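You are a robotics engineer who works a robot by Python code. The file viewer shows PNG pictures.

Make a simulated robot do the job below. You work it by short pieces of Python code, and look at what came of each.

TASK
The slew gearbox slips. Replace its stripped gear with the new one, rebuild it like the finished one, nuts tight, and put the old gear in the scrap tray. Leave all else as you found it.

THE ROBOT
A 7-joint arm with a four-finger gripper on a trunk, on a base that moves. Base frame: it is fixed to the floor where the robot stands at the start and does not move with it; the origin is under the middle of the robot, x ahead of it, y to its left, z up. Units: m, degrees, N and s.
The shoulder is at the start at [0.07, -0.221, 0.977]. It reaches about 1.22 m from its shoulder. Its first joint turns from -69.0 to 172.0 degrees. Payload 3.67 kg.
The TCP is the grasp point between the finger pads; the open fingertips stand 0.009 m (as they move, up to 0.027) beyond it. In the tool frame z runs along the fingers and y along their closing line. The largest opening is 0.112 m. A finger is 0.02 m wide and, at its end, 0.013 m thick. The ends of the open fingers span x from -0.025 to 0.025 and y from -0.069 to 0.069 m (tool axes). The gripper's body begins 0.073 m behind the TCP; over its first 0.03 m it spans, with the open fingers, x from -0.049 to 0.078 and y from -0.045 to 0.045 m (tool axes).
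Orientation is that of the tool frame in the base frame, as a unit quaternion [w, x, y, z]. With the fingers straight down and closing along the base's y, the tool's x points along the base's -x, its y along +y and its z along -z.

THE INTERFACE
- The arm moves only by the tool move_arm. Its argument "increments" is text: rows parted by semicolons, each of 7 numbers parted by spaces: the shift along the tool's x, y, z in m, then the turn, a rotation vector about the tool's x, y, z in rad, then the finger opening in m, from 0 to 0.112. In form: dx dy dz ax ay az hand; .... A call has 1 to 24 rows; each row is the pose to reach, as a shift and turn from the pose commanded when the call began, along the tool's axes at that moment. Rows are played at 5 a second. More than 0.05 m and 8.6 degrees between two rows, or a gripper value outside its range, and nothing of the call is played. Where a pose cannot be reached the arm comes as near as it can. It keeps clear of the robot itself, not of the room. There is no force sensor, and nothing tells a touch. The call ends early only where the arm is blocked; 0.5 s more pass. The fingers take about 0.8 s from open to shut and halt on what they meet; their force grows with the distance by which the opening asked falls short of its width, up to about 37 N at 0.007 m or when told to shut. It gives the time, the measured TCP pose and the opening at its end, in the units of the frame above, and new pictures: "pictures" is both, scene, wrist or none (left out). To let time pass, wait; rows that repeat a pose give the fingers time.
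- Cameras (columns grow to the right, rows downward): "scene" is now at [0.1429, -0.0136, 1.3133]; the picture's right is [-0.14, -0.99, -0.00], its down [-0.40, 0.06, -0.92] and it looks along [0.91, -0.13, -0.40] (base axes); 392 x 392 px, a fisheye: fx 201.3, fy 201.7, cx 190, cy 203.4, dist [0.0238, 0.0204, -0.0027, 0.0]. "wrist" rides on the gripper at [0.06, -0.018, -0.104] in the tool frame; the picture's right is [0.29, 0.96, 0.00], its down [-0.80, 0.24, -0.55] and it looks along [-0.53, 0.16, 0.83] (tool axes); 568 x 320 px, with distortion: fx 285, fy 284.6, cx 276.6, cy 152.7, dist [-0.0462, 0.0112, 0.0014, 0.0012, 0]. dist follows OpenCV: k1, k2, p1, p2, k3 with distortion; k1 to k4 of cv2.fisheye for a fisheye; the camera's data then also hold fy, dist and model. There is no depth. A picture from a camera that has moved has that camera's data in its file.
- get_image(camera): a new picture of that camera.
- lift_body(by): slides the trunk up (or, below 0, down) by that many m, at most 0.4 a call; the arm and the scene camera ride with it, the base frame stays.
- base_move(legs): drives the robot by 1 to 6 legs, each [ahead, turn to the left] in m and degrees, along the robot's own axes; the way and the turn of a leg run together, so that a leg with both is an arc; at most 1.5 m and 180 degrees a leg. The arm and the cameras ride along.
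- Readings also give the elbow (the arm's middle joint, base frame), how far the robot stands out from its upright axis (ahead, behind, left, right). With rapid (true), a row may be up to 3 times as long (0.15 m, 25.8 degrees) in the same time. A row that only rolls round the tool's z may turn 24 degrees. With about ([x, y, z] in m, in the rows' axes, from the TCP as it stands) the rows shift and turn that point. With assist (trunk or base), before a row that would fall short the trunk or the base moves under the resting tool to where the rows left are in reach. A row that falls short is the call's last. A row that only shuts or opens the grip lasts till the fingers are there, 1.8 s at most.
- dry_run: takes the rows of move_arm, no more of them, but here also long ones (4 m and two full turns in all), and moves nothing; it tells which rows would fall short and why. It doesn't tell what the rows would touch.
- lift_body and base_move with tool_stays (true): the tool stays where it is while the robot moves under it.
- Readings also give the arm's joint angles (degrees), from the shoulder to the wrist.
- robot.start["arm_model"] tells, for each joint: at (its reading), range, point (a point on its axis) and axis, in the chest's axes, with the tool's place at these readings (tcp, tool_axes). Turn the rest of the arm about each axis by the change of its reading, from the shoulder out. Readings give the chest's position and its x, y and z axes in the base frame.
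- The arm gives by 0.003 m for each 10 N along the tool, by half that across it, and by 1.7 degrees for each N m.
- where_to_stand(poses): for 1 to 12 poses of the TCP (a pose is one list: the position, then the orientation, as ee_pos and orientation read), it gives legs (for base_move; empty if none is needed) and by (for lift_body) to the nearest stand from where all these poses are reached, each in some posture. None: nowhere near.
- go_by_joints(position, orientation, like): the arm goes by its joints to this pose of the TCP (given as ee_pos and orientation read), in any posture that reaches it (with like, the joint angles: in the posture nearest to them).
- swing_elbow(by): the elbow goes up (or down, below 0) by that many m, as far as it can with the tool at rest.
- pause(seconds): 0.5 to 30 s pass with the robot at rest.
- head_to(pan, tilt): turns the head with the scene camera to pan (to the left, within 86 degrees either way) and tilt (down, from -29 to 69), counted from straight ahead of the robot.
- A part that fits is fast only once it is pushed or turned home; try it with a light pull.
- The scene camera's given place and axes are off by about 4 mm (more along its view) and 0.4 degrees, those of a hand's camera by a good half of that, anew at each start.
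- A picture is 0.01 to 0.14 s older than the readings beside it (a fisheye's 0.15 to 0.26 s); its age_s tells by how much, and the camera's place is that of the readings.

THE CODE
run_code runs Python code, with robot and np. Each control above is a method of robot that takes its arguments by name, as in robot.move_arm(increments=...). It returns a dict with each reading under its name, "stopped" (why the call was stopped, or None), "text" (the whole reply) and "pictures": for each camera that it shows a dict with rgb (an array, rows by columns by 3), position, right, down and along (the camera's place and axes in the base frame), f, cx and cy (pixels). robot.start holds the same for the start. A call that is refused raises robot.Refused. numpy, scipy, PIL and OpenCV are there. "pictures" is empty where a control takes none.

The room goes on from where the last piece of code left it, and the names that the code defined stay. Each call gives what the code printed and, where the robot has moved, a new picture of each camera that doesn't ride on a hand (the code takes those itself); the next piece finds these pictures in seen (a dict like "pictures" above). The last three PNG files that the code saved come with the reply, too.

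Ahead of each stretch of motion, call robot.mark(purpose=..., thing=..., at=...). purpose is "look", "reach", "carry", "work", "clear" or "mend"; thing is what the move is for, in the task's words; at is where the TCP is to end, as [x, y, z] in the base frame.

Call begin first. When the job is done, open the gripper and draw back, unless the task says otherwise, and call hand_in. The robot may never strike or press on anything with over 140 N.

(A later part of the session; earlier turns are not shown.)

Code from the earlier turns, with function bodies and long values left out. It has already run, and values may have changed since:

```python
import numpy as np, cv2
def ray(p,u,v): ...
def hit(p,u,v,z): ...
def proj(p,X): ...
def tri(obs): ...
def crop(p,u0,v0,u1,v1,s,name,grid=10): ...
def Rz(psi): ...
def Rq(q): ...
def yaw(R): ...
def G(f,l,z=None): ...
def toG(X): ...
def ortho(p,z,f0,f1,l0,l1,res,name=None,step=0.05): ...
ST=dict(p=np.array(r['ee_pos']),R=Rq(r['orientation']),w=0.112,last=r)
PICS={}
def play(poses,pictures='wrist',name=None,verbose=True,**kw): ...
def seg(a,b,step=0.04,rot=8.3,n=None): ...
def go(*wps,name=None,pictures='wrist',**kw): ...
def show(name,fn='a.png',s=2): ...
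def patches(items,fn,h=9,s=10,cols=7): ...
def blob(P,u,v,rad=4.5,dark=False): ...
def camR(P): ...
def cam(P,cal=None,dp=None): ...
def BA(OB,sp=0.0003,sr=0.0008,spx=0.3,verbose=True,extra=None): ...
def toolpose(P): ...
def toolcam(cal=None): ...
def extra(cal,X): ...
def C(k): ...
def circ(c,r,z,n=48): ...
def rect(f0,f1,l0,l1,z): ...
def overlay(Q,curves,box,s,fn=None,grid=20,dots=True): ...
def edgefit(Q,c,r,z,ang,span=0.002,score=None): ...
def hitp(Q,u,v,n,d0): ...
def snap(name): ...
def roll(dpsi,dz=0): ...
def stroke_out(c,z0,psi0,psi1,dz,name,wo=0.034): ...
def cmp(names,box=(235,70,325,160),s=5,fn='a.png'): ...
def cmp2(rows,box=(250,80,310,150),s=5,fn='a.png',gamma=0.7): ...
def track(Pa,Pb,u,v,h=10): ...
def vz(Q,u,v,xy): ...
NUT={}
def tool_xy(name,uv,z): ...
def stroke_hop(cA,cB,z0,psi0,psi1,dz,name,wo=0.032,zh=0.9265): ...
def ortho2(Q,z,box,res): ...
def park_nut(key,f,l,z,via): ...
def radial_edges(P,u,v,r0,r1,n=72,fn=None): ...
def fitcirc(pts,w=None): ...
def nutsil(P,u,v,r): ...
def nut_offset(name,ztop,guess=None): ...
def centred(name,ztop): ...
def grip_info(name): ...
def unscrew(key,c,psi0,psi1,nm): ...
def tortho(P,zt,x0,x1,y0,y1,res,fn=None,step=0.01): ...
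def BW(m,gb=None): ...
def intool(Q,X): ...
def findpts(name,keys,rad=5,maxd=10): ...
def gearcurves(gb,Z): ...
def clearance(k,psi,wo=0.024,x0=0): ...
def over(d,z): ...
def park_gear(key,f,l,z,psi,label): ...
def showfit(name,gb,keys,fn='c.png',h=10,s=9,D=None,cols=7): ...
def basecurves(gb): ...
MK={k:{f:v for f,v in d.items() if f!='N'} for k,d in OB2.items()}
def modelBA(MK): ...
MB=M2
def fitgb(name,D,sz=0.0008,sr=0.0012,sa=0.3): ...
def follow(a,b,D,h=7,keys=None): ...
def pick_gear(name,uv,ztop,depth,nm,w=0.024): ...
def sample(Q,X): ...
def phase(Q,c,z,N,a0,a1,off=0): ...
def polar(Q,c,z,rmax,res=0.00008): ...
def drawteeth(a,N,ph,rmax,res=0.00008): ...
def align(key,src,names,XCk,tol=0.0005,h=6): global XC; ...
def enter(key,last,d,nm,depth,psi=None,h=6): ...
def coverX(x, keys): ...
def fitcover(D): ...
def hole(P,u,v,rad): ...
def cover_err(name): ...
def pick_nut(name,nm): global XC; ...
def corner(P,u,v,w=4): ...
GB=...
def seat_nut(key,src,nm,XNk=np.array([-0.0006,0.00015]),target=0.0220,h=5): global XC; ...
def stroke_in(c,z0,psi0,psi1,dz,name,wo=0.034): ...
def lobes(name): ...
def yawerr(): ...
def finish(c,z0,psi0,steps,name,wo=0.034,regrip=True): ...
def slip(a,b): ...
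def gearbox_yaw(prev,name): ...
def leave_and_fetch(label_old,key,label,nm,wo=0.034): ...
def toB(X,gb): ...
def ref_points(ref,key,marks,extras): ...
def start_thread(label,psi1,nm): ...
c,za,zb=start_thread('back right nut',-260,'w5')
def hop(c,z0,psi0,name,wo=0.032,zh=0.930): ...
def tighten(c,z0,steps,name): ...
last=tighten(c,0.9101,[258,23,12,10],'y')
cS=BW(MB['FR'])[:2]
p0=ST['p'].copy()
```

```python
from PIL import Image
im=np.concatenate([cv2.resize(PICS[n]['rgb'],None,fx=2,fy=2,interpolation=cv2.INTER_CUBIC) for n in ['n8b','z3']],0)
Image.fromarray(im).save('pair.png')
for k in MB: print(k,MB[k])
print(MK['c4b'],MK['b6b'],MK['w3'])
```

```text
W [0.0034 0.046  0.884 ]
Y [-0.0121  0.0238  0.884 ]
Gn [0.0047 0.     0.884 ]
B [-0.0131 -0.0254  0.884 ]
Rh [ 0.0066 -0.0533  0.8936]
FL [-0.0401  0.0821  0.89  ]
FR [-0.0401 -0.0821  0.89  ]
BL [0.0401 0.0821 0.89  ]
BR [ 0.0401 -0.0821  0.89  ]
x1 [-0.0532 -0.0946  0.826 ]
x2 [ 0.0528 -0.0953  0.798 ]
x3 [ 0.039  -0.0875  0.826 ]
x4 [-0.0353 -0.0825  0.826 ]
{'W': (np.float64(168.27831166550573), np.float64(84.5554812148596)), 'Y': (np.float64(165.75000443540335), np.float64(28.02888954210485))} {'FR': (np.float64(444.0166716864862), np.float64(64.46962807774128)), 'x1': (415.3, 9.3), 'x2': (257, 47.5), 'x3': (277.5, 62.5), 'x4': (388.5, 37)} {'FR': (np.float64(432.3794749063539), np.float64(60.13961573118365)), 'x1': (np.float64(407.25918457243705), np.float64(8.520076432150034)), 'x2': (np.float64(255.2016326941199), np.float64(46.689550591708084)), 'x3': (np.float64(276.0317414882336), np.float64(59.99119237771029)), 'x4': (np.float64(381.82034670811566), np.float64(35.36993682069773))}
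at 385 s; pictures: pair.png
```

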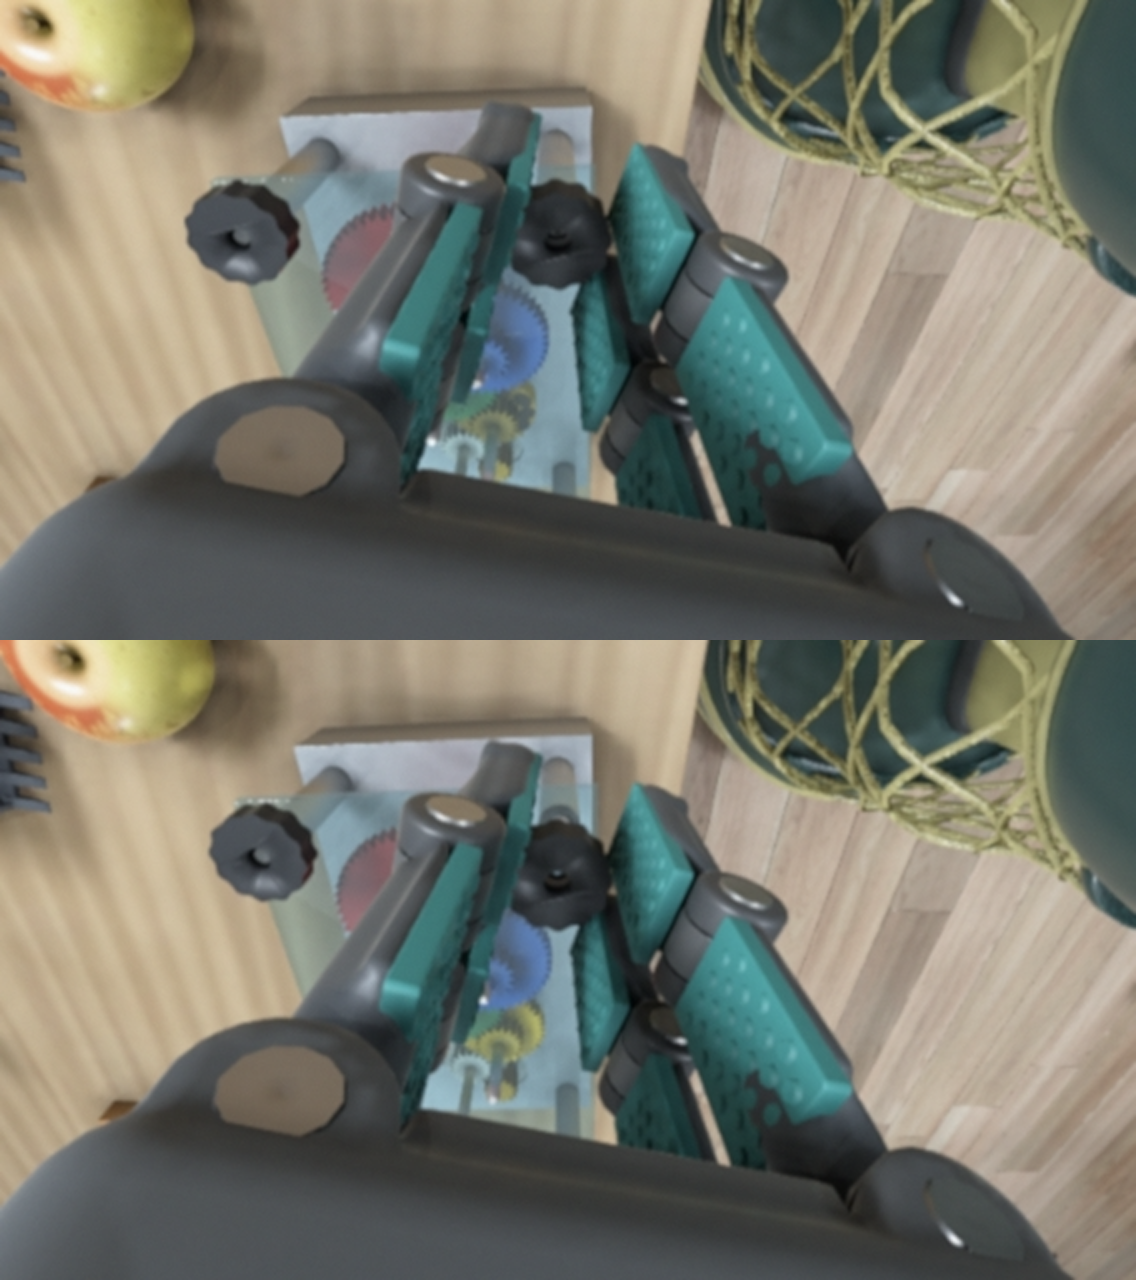

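```python
print(toolpose(PICS['n8b']), toolpose(PICS['z3']), grip_info('n8b'))
cmp2([['n8b','z3']],box=(95,35,175,135),s=7,fn='a.png',gamma=0.8)
cmp2([['n8b','z3']],box=(260,35,320,135),s=7,fn='b.png',gamma=0.8)
d=ref_points('n8b','FR',{'BR':(120.5,118)},{'x1':(295.5,53,0.826),'x2':(140.5,58.5,0.826)})
print(MB['x1'],MB['x2'])
D=follow('n8b','z3',MK['n8b'],h=5);print(D)
gb,Q=fitgb('z3',D);print(intool(Q,BW(MB['FR'],gb))[0]*1000)
D2={'BR':(130.6,107.6),'B':(241.1,179.8),'Y':(245.9,229.6)}
gb,Q=fitgb('z3',D2);print(intool(Q,BW(MB['FR'],gb))[0]*1000)
gb,Q=fitgb('z3',{**D,**D2});print(intool(Q,BW(MB['FR'],gb))[0]*1000)
```

```text
(array([ 0.7552, -0.1721,  0.9163]), array([[-0.5702, -0.8215, -0.0044],
       [-0.8215,  0.5702,  0.0034],
       [-0.0003,  0.0055, -1.    ]])) (array([ 0.7556, -0.1729,  0.9263]), array([[-0.5745, -0.8185,  0.003 ],
       [-0.8185,  0.5745,  0.002 ],
       [-0.0033, -0.0013, -1.    ]])) [277.8 116.8  26.9]
n8b gb [ 4.49 -1.9   0.26] dz -0.22 tilt [-0.   -0.01] {'BR': [0.0, 0.1], 'nut': [-0.0, -0.1]}
n8b gb [ 4.46 -1.93  0.3 ] dz -0.15 tilt [-0.01 -0.  ] {'BR': [0.0, 0.1], 'x1': [-0.1, -0.1], 'x2': [0.0, 0.0]}
ref axis [-0.7583 -0.1506 26.1468]
[-0.0528 -0.0947  0.826 ] [ 0.0517 -0.0948  0.826 ]
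{'BR': (np.float64(130.55577939902457), np.float64(107.7491129433016)), 'x1': (np.float64(295.3956577932474), np.float64(47.21941518537902)), 'x2': (np.float64(147.78392896925513), np.float64(52.68515110144868))}
z3 gb [ 4.84 -3.48  0.35] dz 0.76 tilt [ 0.02 -0.  ] {'BR': [-0.2, -0.2], 'x1': [0.2, -0.1], 'x2': [-0.0, 0.5]}
[ 0.2917 -0.1569 37.0398]
z3 gb [ 4.19 -3.79  0.42] dz 0.11 tilt [ 0.02 -0.  ] {'BR': [0.1, -0.0], 'B': [-0.5, -0.2], 'Y': [0.4, 0.3]}
[ 0.805   0.2427 36.3868]
z3 gb [ 4.45 -3.63  0.41] dz 0.44 tilt [0.02 0.02] {'BR': [-0.0, 0.0], 'x1': [0.6, -0.3], 'x2': [0.1, 0.5], 'B': [-0.9, -0.3], 'Y': [0.1, 0.2]}
[ 0.5601  0.0495 36.7125]
at 385 s; pictures: a.png, b.png
```

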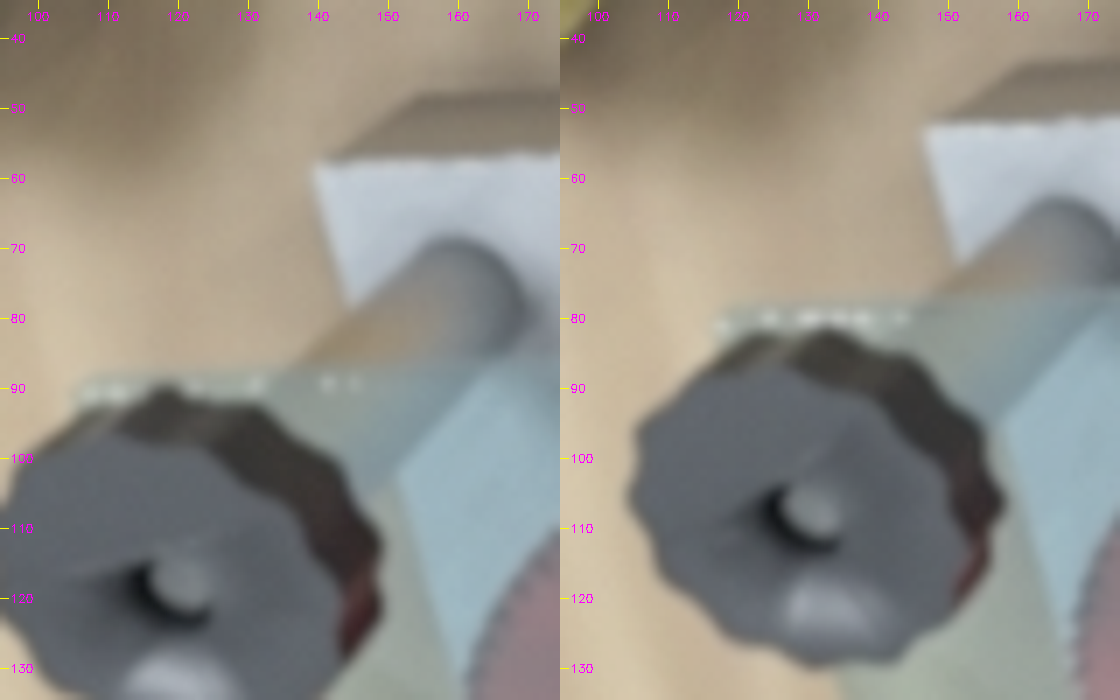

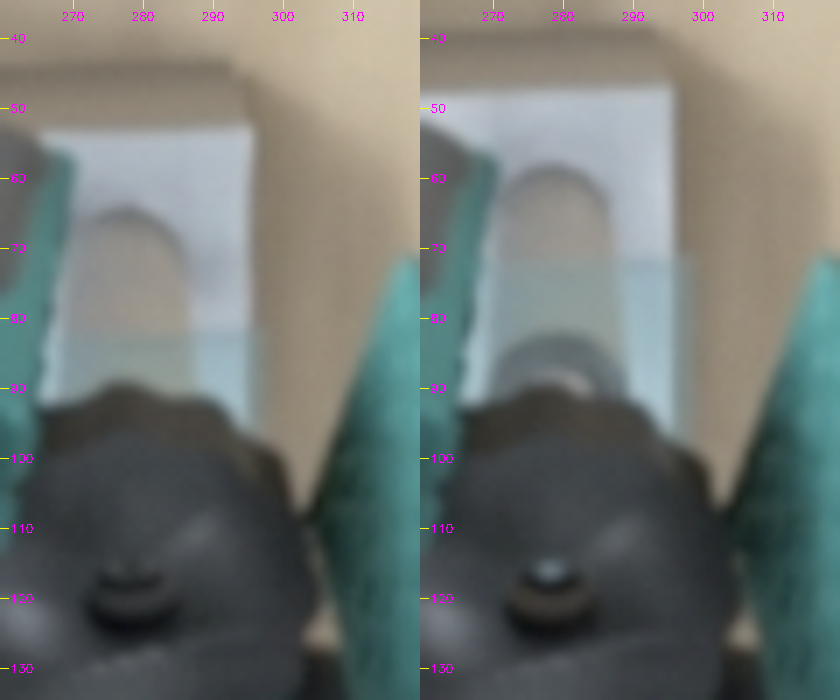

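```python
MK['z3']=D
robot.mark(purpose='carry',thing='front right nut',at=[*ST['p'][:2],0.912])
d=seat_nut('FR','z3','z4',XNk=np.array([-0.0007,-0.0001]),target=0.0220)
print(ST['p'],toolpose(PICS['z4b'])[0])
cmp2([['n8b','z3','z4b']],box=(240,35,320,150),s=5,fn='a.png',gamma=0.8)
```

```text
z3 gb [ 4.84 -3.48  0.35] dz 0.76 tilt [ 0.02 -0.  ] {'BR': [-0.2, -0.2], 'x1': [0.2, -0.1], 'x2': [-0.0, 0.5]}
t 385.4 G [-35.3 -85.9 921.7] err mm [ 0.7  0.4 -1.3] deg [ 0.15 -0.05  0.18] w 0.0226 j [100.2, 24.7, 102.5, 126.8, 107.5, 97.5, -152.6]
z4a gb [ 4.82 -2.87  0.47] dz 0.66 tilt [ 0.02 -0.  ] {'BR': [-0.1, -0.2], 'x1': [0.2, -0.0], 'x2': [-0.0, 0.3]}
z4a [-0.3055 -0.7153 32.7815]
t 386.4 G [-35.  -86.8 912.8] err mm [ 0.6 -0.2  0.6] deg [ 0.15 -0.05  0.03] w 0.0226 j [99.6, 24.9, 101.8, 127.2, 106.7, 97.0, -152.5]
z4b gb [ 4.64 -2.61  0.56] dz 0.04 tilt [0.01 0.  ] {'BR': [-0.1, -0.1], 'x1': [0.0, -0.0], 'x2': [0.1, 0.1]}
z4b [-0.872  -0.3041 23.621 ] [277.9 117.2  27.2]
[ 0.7545 -0.1738  0.9122] [ 0.7552 -0.1731  0.9136]
at 386 s; pictures: scene, a.png
```

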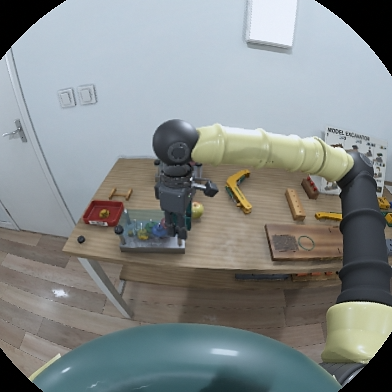

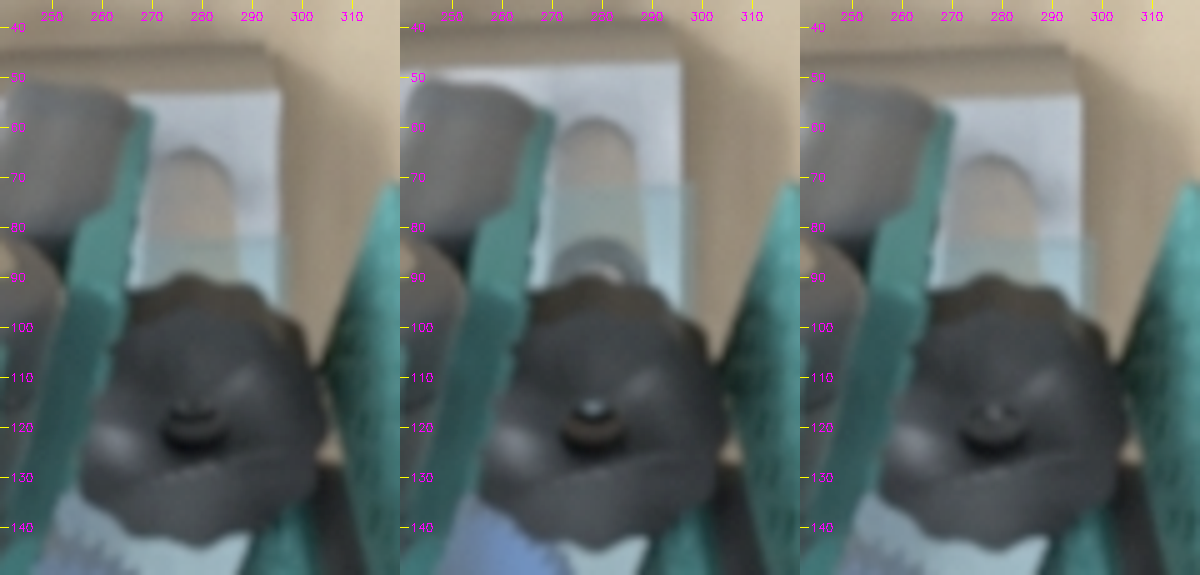

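```python
c,za,zb=start_thread('front right nut',ST['psi']-300,'z5')
print(c,za,zb)
cmp2([['z4b','z5a','z5b']],box=(240,60,320,160),s=5,fn='a.png',gamma=0.7)
```

```text
t 389.4 G [-35.3 -85.6 912.6] err mm [0.7 1.  2.2] deg [ 0.1  -0.06 -0.25] w 0.0226 j [137.2, 20.9, 65.3, 127.4, 125.5, 62.9, 131.4]
t 389.9 G [-35.3 -85.6 912.6] err mm [ 0.7  1.  -2.8] deg [ 0.1  -0.06 -0.25] w 0.0226 j [137.3, 20.9, 65.4, 127.4, 125.5, 62.9, 131.4]
before pull 912.6 after 912.6 [278.8 117.6  27.2] [278.5 117.5  27.2]
[ 0.7545 -0.1738] 0.9126065787785314 0.9126049716967279
at 390 s; pictures: scene, a.png
```

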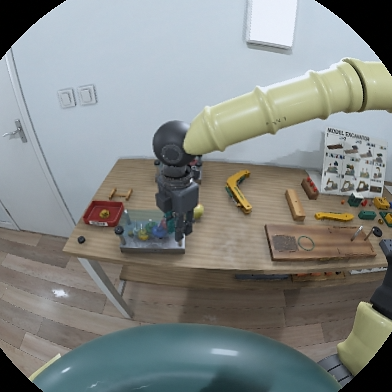

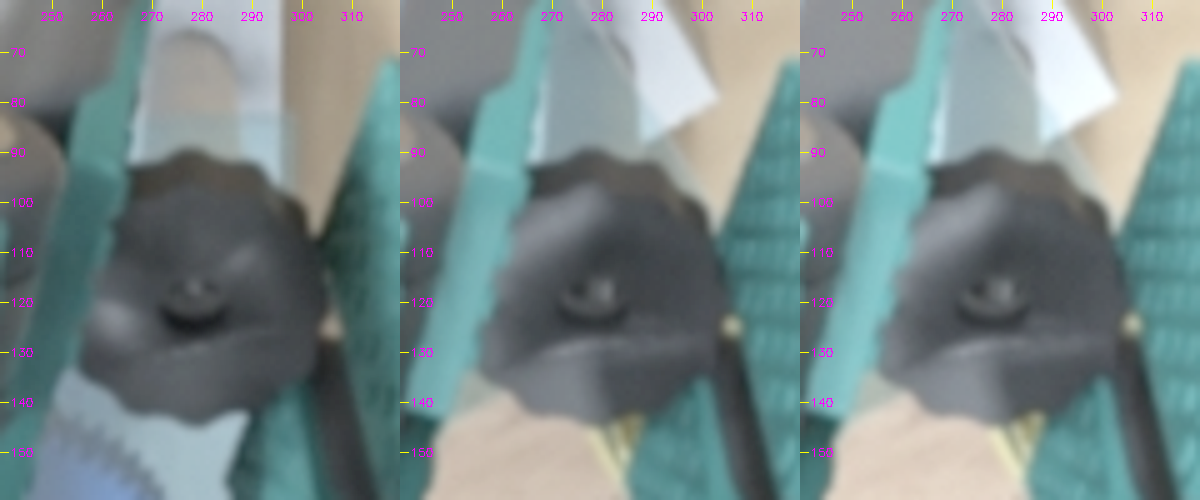

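```python
c=np.array([0.7550,-0.1728])
robot.mark(purpose='work',thing='front right nut',at=[*c,0.9096])
for i,z0 in enumerate([0.9118,0.9112,0.9106]):
    stroke_in(c,z0,40,-260,0.001,'z6%d'%i)
    print(yawerr())
cmp2([['z60a','z61a','z62a'],['z60b','z61b','z62b']],box=(240,70,320,150),s=5,fn='a.png',gamma=0.7)
```

```text
t 393.7 G [-35.3 -84.7 912. ] err mm [0.4 0.9 0.2] deg [ 0.23 -0.28  0.24] w 0.0236 j [100.1, 25.0, 101.1, 127.3, 106.5, 96.2, -137.8]
t 396.8 G [-36.5 -84.8 910.1] err mm [-0.7  1.2 -0.7] deg [ 0.4   0.12 -0.18] w 0.0236 j [138.7, 20.0, 63.7, 127.3, 126.9, 61.3, 145.1]
    [279.  116.5  27.2] [279.  116.7  27.5] slip 0.4
-0.1833608080727118
t 400.7 G [-35.7 -85.8 911. ] err mm [-0.3  0.  -0.2] deg [ 0.4  -0.1   0.35] w 0.0236 j [99.8, 25.0, 101.4, 127.3, 106.6, 96.5, -137.8]
t 403.8 G [-36.4 -86.4 910.7] err mm [-1.1 -0.4  0.5] deg [ 0.07  0.09 -0.34] w 0.0236 j [138.3, 20.2, 64.2, 127.3, 126.5, 61.9, 145.7]
    [278.7 116.1  27. ] [278.7 116.1  27.2] slip 1.0
-0.3448467251079111
t 407.7 G [-35.9 -86.8 910.7] err mm [-0.7 -0.9  0.1] deg [ 0.19 -0.18 -0.01] w 0.0236 j [99.2, 24.9, 101.6, 127.5, 106.0, 96.7, -137.5]
t 410.7 G [-35.8 -85.9 910.2] err mm [-0.4 -0.1  0.6] deg [ 0.24  0.1  -0.02] w 0.0236 j [137.6, 20.5, 64.7, 127.4, 125.9, 62.2, 145.7]
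    [278.4 116.7  27. ] [278.4 116.6  27.3] slip 1.6
-0.02191540489378833
at 411 s; pictures: scene, a.png
```

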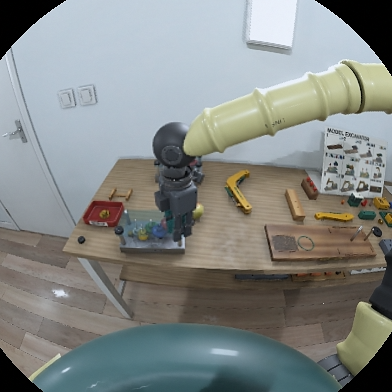

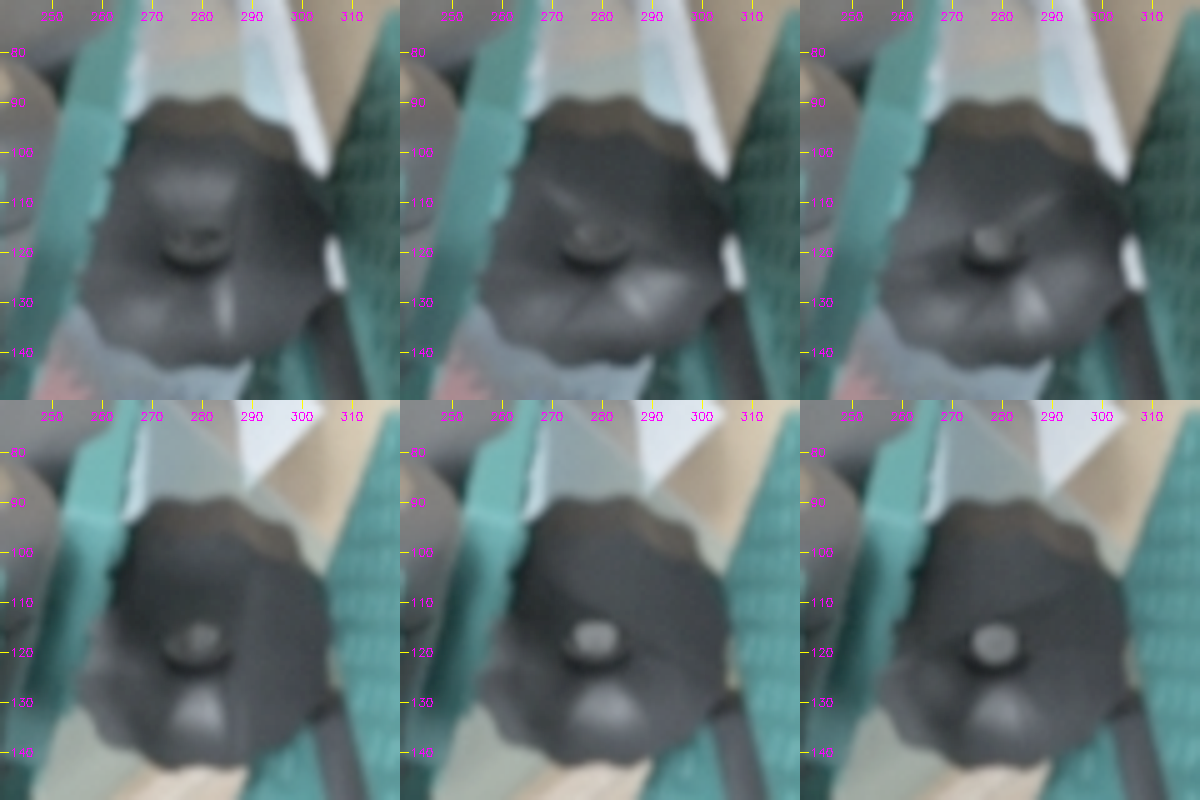

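```python
n0=int(np.ceil(abs(55-ST['psi'])/23.8))
go(dict(w=0.034,n=1),dict(p=[*c,0.9101],psi=55,n=n0),dict(w=0.012,n=1),name='z70')
print(grip_info('z70'))
nm=tighten(c,0.9101,[258,23,12,10],'z7')
cmp2([['z70','z71',nm]],box=(240,70,320,150),s=5,fn='a.png',gamma=0.7)
```

```text
t 414.9 G [-35.7 -86.2 910.5] err mm [-0.4 -0.4  0.4] deg [0.26 0.   0.03] w 0.023 j [97.7, 24.6, 103.1, 127.4, 105.7, 98.3, -152.1]
[278.  116.7  27. ]
t 417.6 G [-35.9 -86.3 909.8] err mm [-0.6 -0.4  0.2] deg [ 0.11 -0.02  0.16] w 0.023 j [127.6, 23.9, 74.3, 127.4, 118.9, 71.3, 94.8]
   turned 258 slip -0.0 yaw lag 0.16
t 418.3 G [-36.  -86.2 909.8] err mm [-0.7 -0.3  0.2] deg [ 0.11 -0.04  0.97] w 0.023 j [131.4, 22.8, 70.6, 127.5, 121.2, 67.8, 115.0]
   turned 281 slip -0.3 yaw lag 0.97
t 418.9 G [-36.  -86.1 909.8] err mm [-0.6 -0.2  0.2] deg [0.16 0.04 1.18] w 0.023 j [133.0, 22.2, 69.1, 127.5, 122.2, 66.3, 125.9]
   turned 293 slip 0.6 yaw lag 1.18
t 419.5 G [-36.  -85.8 909.8] err mm [-0.6  0.1  0.2] deg [ 0.19 -0.13  1.41] w 0.023 j [134.8, 21.5, 67.3, 127.4, 123.5, 64.6, 134.5]
   turned 303 slip 2.9 yaw lag 1.41
at 419 s; pictures: scene, a.png
```

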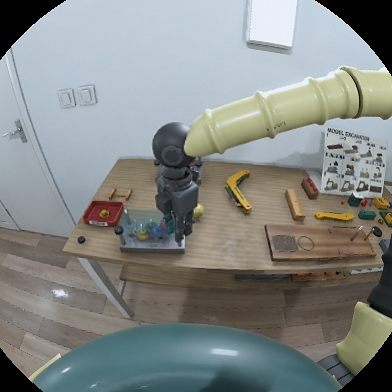

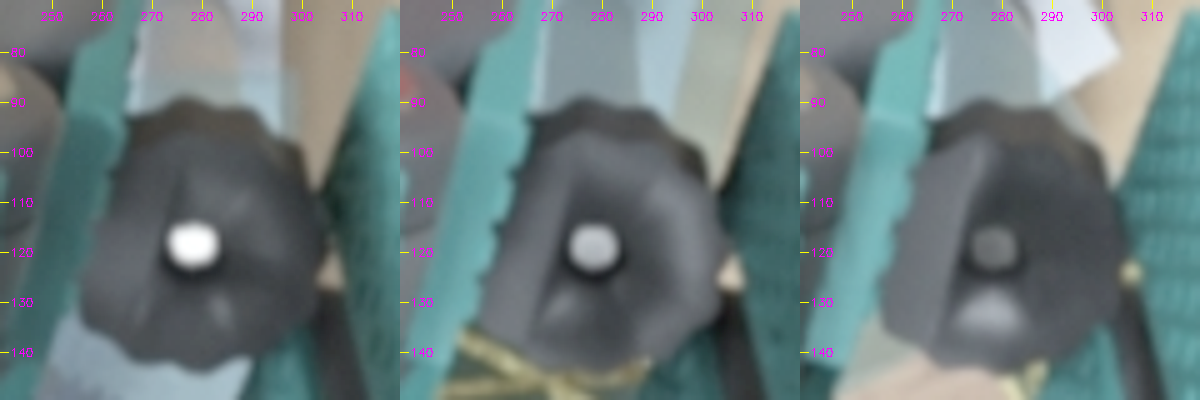

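```python
go(dict(psi=ST['psi']-16,n=1),name='z75');print(yawerr(),slip('z70','z75'),slip('z74','z75'))
cmp2([['z70','z74','z75']],box=(240,70,320,150),s=5,fn='a.png',gamma=0.7)
```

```text
t 420.2 G [-36.5 -84.3 908.8] err mm [-0.6  1.6 -0.8] deg [ 0.25 -0.07  1.54] w 0.023 j [137.8, 20.2, 64.6, 127.4, 125.8, 62.0, 148.4]
1.5418988810807266 0.3 -2.6
at 420 s; pictures: scene, a.png
```

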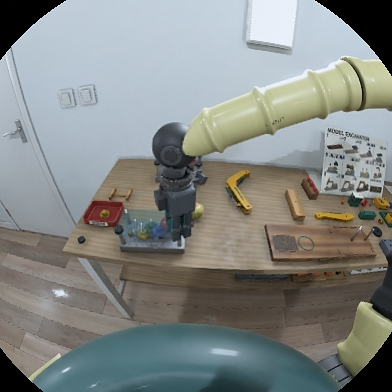

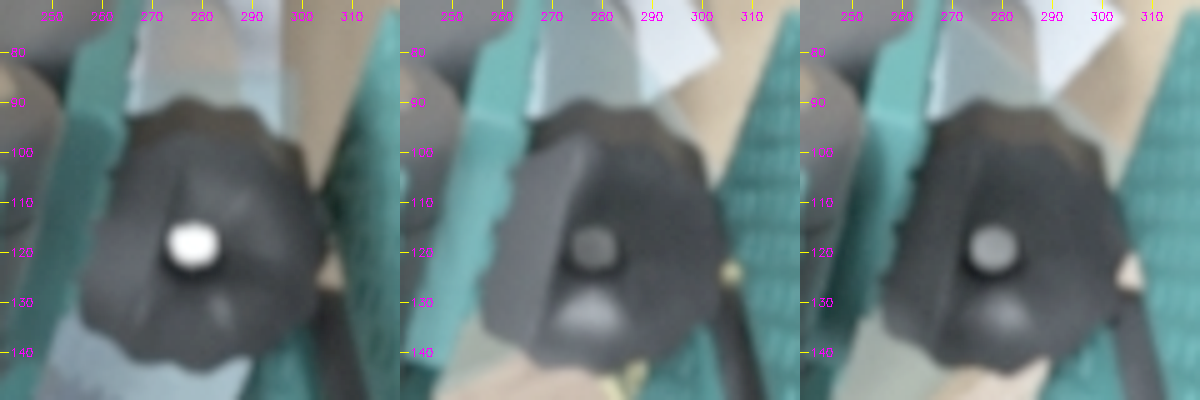

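```python
im=np.concatenate([cv2.resize(PICS[n]['rgb'],None,fx=2,fy=2,interpolation=cv2.INTER_CUBIC) for n in ['z62b','z75']],0)
Image.fromarray(im).save('pair.png')
for n in ['z5a','z60b','z61b','z62b','z73','z74','z75']:
    Q=cam(PICS[n]);print(n,proj(Q,BW([MB['x1']],GB)).round(1), toolpose(PICS[n])[0])
cmp2([['z62b','z74','z75']],box=(270,55,330,105),s=7,fn='a.png',gamma=0.9)
```

```text
z5a [[303.6  78.6]] [ 0.7549 -0.1728  0.9126]
z60b [[305.3  70.6]] [ 0.7548 -0.1716  0.9105]
z61b [[304.8  72.5]] [ 0.7551 -0.1728  0.9112]
z62b [[304.5  72.2]] [ 0.7547 -0.1727  0.9104]
z73 [[303.4  83.6]] [ 0.7552 -0.1724  0.9095]
z74 [[304.7  79.4]] [ 0.7552 -0.1725  0.9097]
z75 [[307.2  71.4]] [ 0.7557 -0.1714  0.9091]
at 420 s; pictures: pair.png, a.png
```

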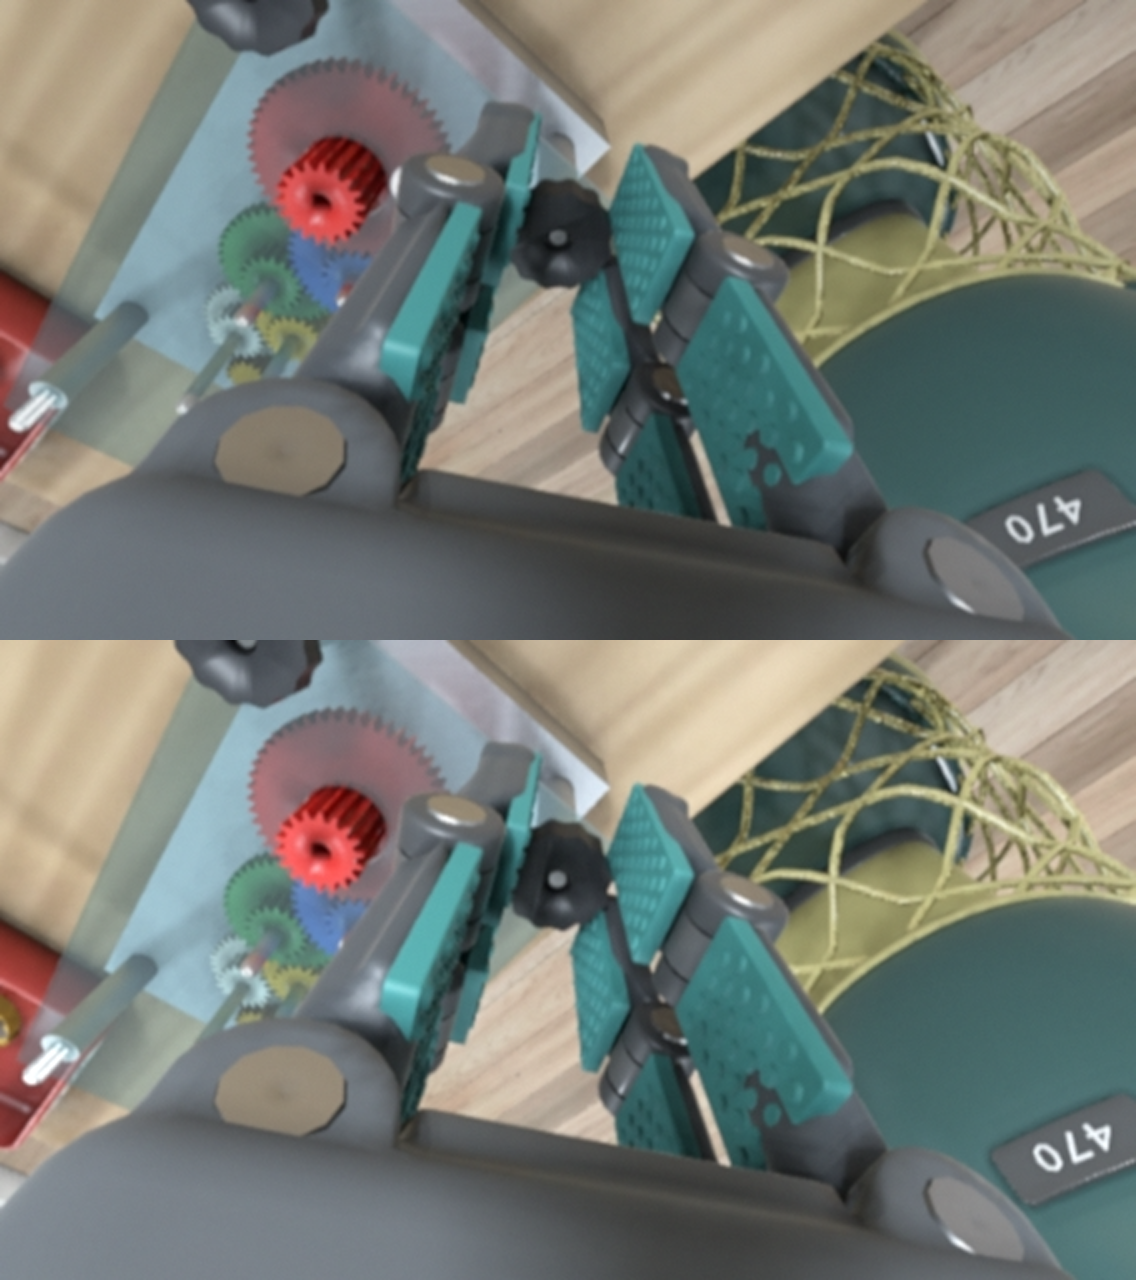

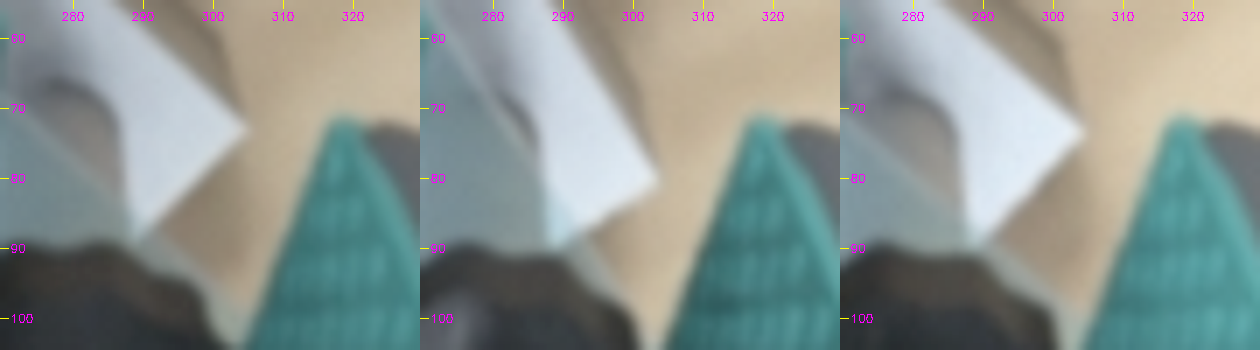

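```python
cmp2([['z62b','z75']],box=(0,0,200,240),s=3,fn='a.png',gamma=0.9)
for n,Dd in [('z62b',{'BL':(9.5,211),'Rh':(160,100),'x1':(304.5,73)}),('z75',{'BL':(17,217.5),'Rh':(160,104.5),'x1':(304.3,73.5)})]:
    gb,Q=fitgb(n,Dd,sa=10)
show('z74','b.png',2)
```

```text
z62b gb [ 3.64 -2.86  0.36] dz 0.29 tilt [ 0.   -0.02] {'BL': [-0.1, -0.0], 'Rh': [0.1, 0.1], 'x1': [-0.1, -0.2]}
z75 gb [ 5.21 -1.23 -0.33] dz 1.61 tilt [ 0.03 -0.04] {'BL': [-0.1, 0.1], 'Rh': [0.1, -0.0], 'x1': [-0.0, -0.1]}
at 420 s; pictures: a.png, b.png
```

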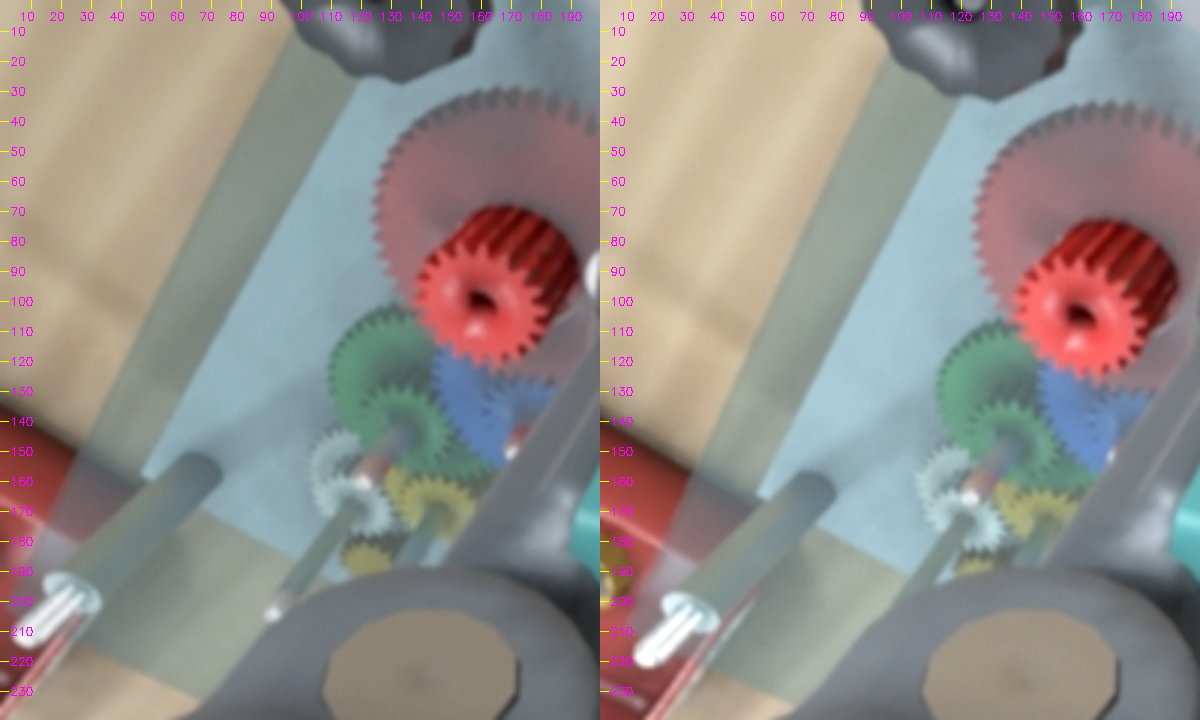

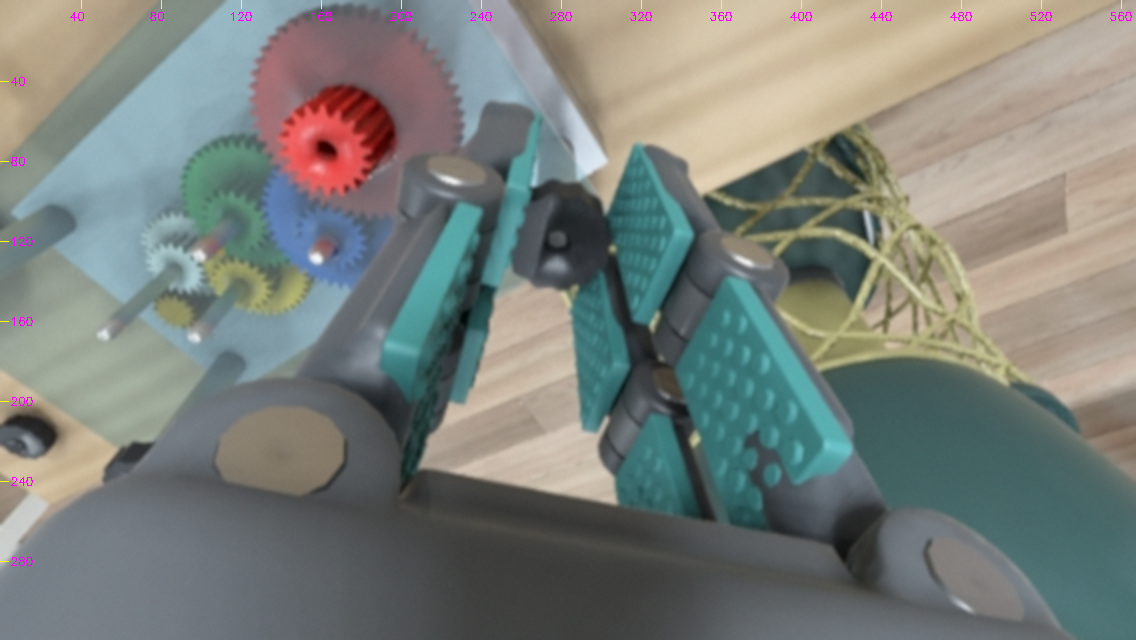

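```python
go(dict(psi=ST['psi']-7,n=1),name='z76');print(yawerr(),slip('z70','z76'),slip('z75','z76'))
D76=follow('z75','z76',{'BL':(17,217.5),'Rh':(160,104.5),'x1':(304.3,73.5)},h=5);print(D76)
if len(D76)>=2: fitgb('z76',D76,sa=10)
cmp2([['z70','z75','z76']],box=(240,70,320,150),s=5,fn='a.png',gamma=0.7)
show('z76','b.png',2)
```

```text
t 420.7 G [-36.6 -83.9 908.7] err mm [-0.6  2.1 -0.9] deg [-0.08 -0.08  1.32] w 0.023 j [138.7, 19.8, 63.6, 127.5, 126.4, 61.1, 154.9]
1.3241615198835384 -2.9 -3.2
{'BL': (np.float64(43.77791565153419), np.float64(236.9606345469038)), 'Rh': (np.float64(161.36868675256397), np.float64(116.9613918503056)), 'x1': (np.float64(304.2331566154654), np.float64(71.36205390559041))}
z76 gb [ 5.24 -1.19 -1.06] dz 2.01 tilt [ 0.02 -0.07] {'BL': [-0.2, 0.1], 'Rh': [0.3, 0.2], 'x1': [-0.2, -0.3]}
at 421 s; pictures: scene, a.png, b.png
```

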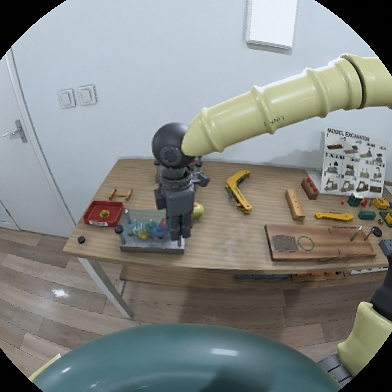

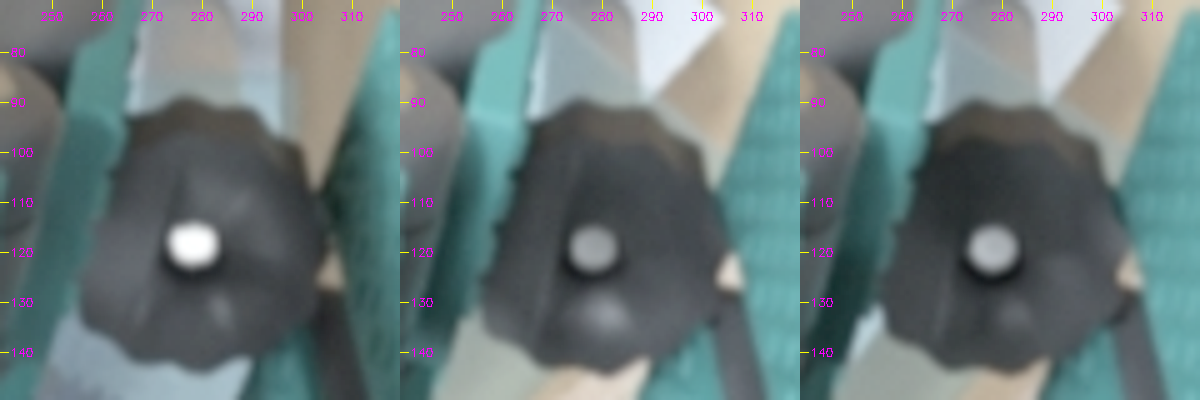

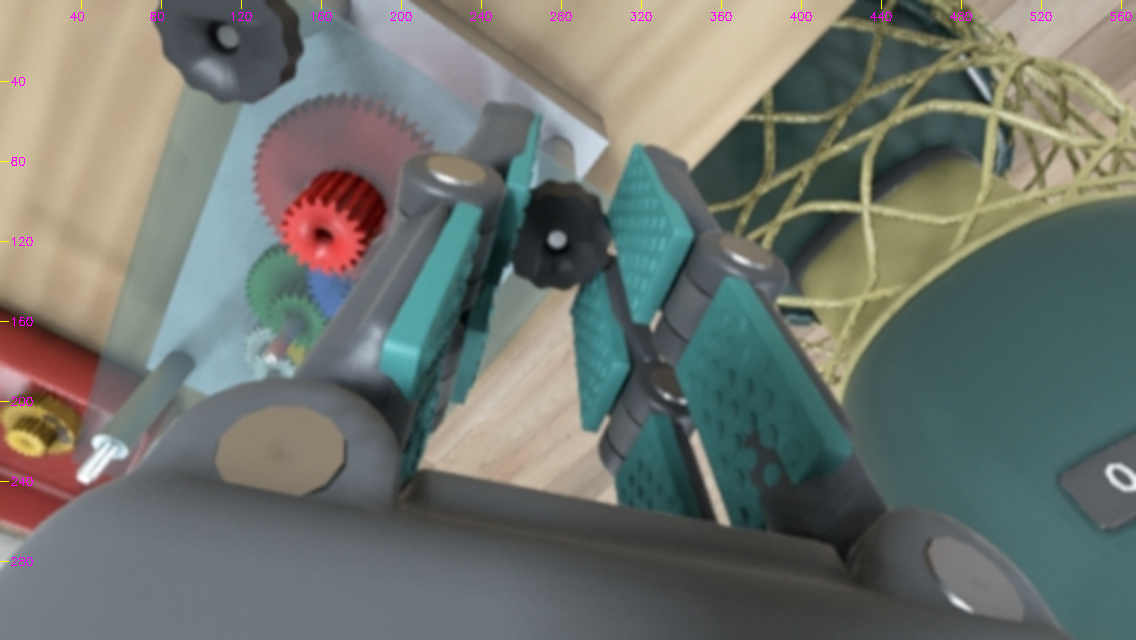

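```python
def yaw(n):
    R=toolpose(PICS[n])[1]
    return np.degrees(np.arctan2(-R[1,0],-R[0,0]))
L=[]
for n in PICS:
    try: L.append('%s %.1f z%.1f'%(n,yaw(n),toolpose(PICS[n])[0][2]*1000))
    except Exception as e: pass
print(' | '.join(L))
```

```text
o1 -35.0 z965.8 | o2 -125.3 z958.9 | o3 154.7 z955.0 | o4 104.8 z944.8 | o0 -21.8 z1010.4 | n1 79.8 z929.6 | n2 79.9 z910.3 | n3 127.0 z910.3 | n4 25.2 z910.1 | n5a 84.8 z910.7 | n5b 55.0 z911.3 | n6a 84.6 z912.0 | n6b 55.0 z912.8 | n7a 84.7 z913.1 | n7b 55.0 z913.7 | n8a 84.6 z913.5 | n8b 55.2 z916.3 | n9 55.0 z919.7 | n10 55.0 z938.3 | n11 55.0 z827.7 | r1 48.0 z893.5 | b1 100.1 z931.0 | b2a 100.1 z909.4 | b2b 40.2 z910.6 | b3a 100.0 z909.8 | b3b 40.2 z911.5 | b4a 100.0 z910.8 | b4b 40.0 z912.1 | b5a 100.0 z914.1 | b5b 40.1 z914.4 | b6a 99.9 z914.1 | b6b 40.0 z917.7 | b7 40.1 z941.7 | pkBR 40.0 z828.3 | r2 33.0 z896.9 | c1 84.6 z929.7 | c0a 84.8 z910.3 | c0b 25.1 z910.7 | c1a 85.1 z910.7 | c1b 25.2 z911.8 | c2a 84.6 z912.6 | c2b 25.0 z912.6 | c3a 85.0 z913.4 | c3b 25.3 z914.6 | c4a 85.1 z913.3 | c4b 30.1 z918.3 | pkFL 30.0 z829.0 | r3 22.8 z897.0 | d1 89.9 z930.4 | d0a 90.1 z910.3 | d0b 29.9 z910.8 | d1a 89.6 z911.2 | d1b 29.9 z911.7 | d2a 89.8 z911.8 | d2b 30.1 z912.4 | d3a 89.7 z914.3 | d3b 30.1 z914.7 | d4a 89.7 z913.3 | d4b 35.1 z916.5 | d6 34.9 z944.8 | pkBL 34.9 z828.7 | r4 28.0 z895.0 | e1 -107.0 z919.5 | e2 -106.4 z886.2 | e3 -106.4 z890.7 | e4 -106.3 z906.5 | e5 -110.0 z860.0 | e6 -110.1 z822.6 | e7 -110.1 z868.6 | g1 -71.1 z932.8 | g2 -71.2 z908.0 | g3 -71.2 z932.8 | g4 -38.0 z962.6 | pkRh -50.0 z841.9 | relRh -50.1 z898.8 | h1 -146.0 z917.7 | h2 -146.0 z892.1 | h3 -145.9 z891.7 | h4 -146.0 z927.6 | pkB -105.2 z835.0 | relB -105.1 z894.7 | i1 -64.3 z917.0 | i2 -64.2 z883.6 | i3 -63.9 z882.9 | i4 -64.0 z926.9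 | pkGn -104.9 z835.9 | relGn -105.1 z894.2 | j1 -150.1 z916.7 | j2 -146.2 z891.4 | j3 -146.3 z874.2 | j4 -146.3 z925.9 | k1 -110.5 z838.5 | k2 -110.6 z904.4 | k3 -146.0 z862.4 | k4 -146.1 z835.4 | k5 -145.9 z835.0 | l1 -145.9 z925.4 | l2 -145.9 z924.1 | l3 -146.0 z915.9 | l4 -142.7 z885.0 | l5 -142.6 z877.0 | l6 -142.6 z874.0 | l7 -142.2 z922.4 | m1 -104.8 z857.1 | m2 -104.8 z835.1 | m3 -64.1 z924.8 | m4 -64.1 z923.8 | m5 -64.1 z923.6 | m6 -64.6 z915.5 | m7 -64.6 z885.8 | m8 -64.6 z882.7 | m9 -64.6 z923.3 | p1 -105.2 z856.8 | p2 -105.2 z835.0 | p3 -146.0 z927.5 | p4 -147.7 z924.4 | p5 -147.8 z915.2 | p6 -147.8 z897.7 | p7 -147.7 z892.5 | p8 -147.7 z927.2 | q1 -50.2 z866.5 | q2 -50.0 z842.6 | q3 -71.1 z932.8 | q4 -71.0 z931.8 | q5 -71.0 z923.5 | q6 -71.0 z913.2 | q7 -71.0 z906.9 | q8 -71.0 z936.8 | s1 -110.1 z848.0 | s2 -110.2 z822.7 | s3 -110.3 z837.6 | s4 -106.6 z908.9 | s5 -106.0 z904.4 | s6 -106.2 z895.2 | s7 -106.2 z888.6 | s8 -106.2 z884.7 | s9 -106.3 z923.9 | t1 29.9 z851.1 | t2 29.8 z827.8 | t3 29.8 z926.4 | t4a 29.9 z922.1 | t4b 30.0 z912.5 | t5 84.8 z911.8 | t6 84.9 z911.9 | u0a 25.3 z912.6 | u0b 84.9 z911.8 | u1a 25.0 z910.7 | u1b 84.8 z910.7 | u2a 24.7 z910.8 | u2b 84.9 z909.9 | v0 55.1 z909.3 | v1 -39.1 z909.0 | v2 -86.3 z909.3 | v3 -132.9 z909.4 | v4 -156.6 z909.2 | v5 -179.6 z909.6 | v6 157.2 z909.4 | v7 145.3 z909.4 | v8 134.0 z909.0 | v9 122.4 z908.7 | w1r 120.5 z933.4 | w1 40.0 z849.3 | w2 40.1 z827.3 | w3 40.0 z926.0 | w4a 40.0 z922.7 | w4b 40.0 z912.5 | w5a 99.8 z912.0 | w5b 99.8 z911.9 | x0a 39.7 z912.4 | x0b 99.8 z911.3 | x1a 40.0 z913.7 | x1b 100.0 z910.8 | x2a 40.0 z910.2 | x2b 99.7 z909.3 | y0 40.0 z909.5 | y1 142.7 z909.1 | y2 120.1 z909.0 | y3 108.2 z909.0 | y4 98.7 z908.8 | z1r 97.0 z931.2 | z1 55.0 z849.6 | z2 55.0 z827.6 | z3 54.9 z926.3 | z4a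 54.9 z922.1 | z4b 55.0 z913.6 | z5a 114.7 z912.6 | z5b 114.7 z912.6 | z60a 40.1 z912.1 | z60b 99.7 z910.5 | z61a 40.2 z911.3 | z61b 99.5 z911.2 | z62a 40.1 z910.4 | z62b 99.9 z910.4 | z70 55.0 z910.2 | z71 157.2 z909.5 | z72 134.9 z909.9 | z73 123.2 z909.5 | z74 113.3 z909.7 | z75 97.4 z909.1 | z76 90.2 z908.6
at 421 s; pictures: none, as the robot has not moved
```

```python
print(NUT['BL'])
leave_and_fetch('front right nut','BL','back left nut','A1')
d,X=nut_offset('A1',0.808)
im=np.concatenate([cv2.resize(PICS[n]['rgb'],None,fx=2,fy=2,interpolation=cv2.INTER_CUBIC) for n in ['A1r','A1']],0)
Image.fromarray(im).save('pair.png')
```

```text
{'p': array([0.8681, 0.1312, 0.8275]), 'psi': 35}
t 422.1 G [-35.2 -85.6 931. ] err mm [ 0.3  0.  -1. ] deg [ 0.16 -0.    0.03] w 0.0335 j [140.1, 20.6, 64.6, 126.5, 128.7, 63.0, 154.7]
t 425.9 G [-15.8 238.3 848.2] err mm [-0.6  0.5 -1.8] deg [0.11 0.03 0.02] w 0.0363 j [99.0, -11.5, 93.6, 95.4, 98.9, 90.9, -129.5]
A1 sil [280.   99.   24.2] tool [-0.2  1.1 41.3] G [-15.4 239.5 808. ]
at 426 s; pictures: scene, pair.png
```

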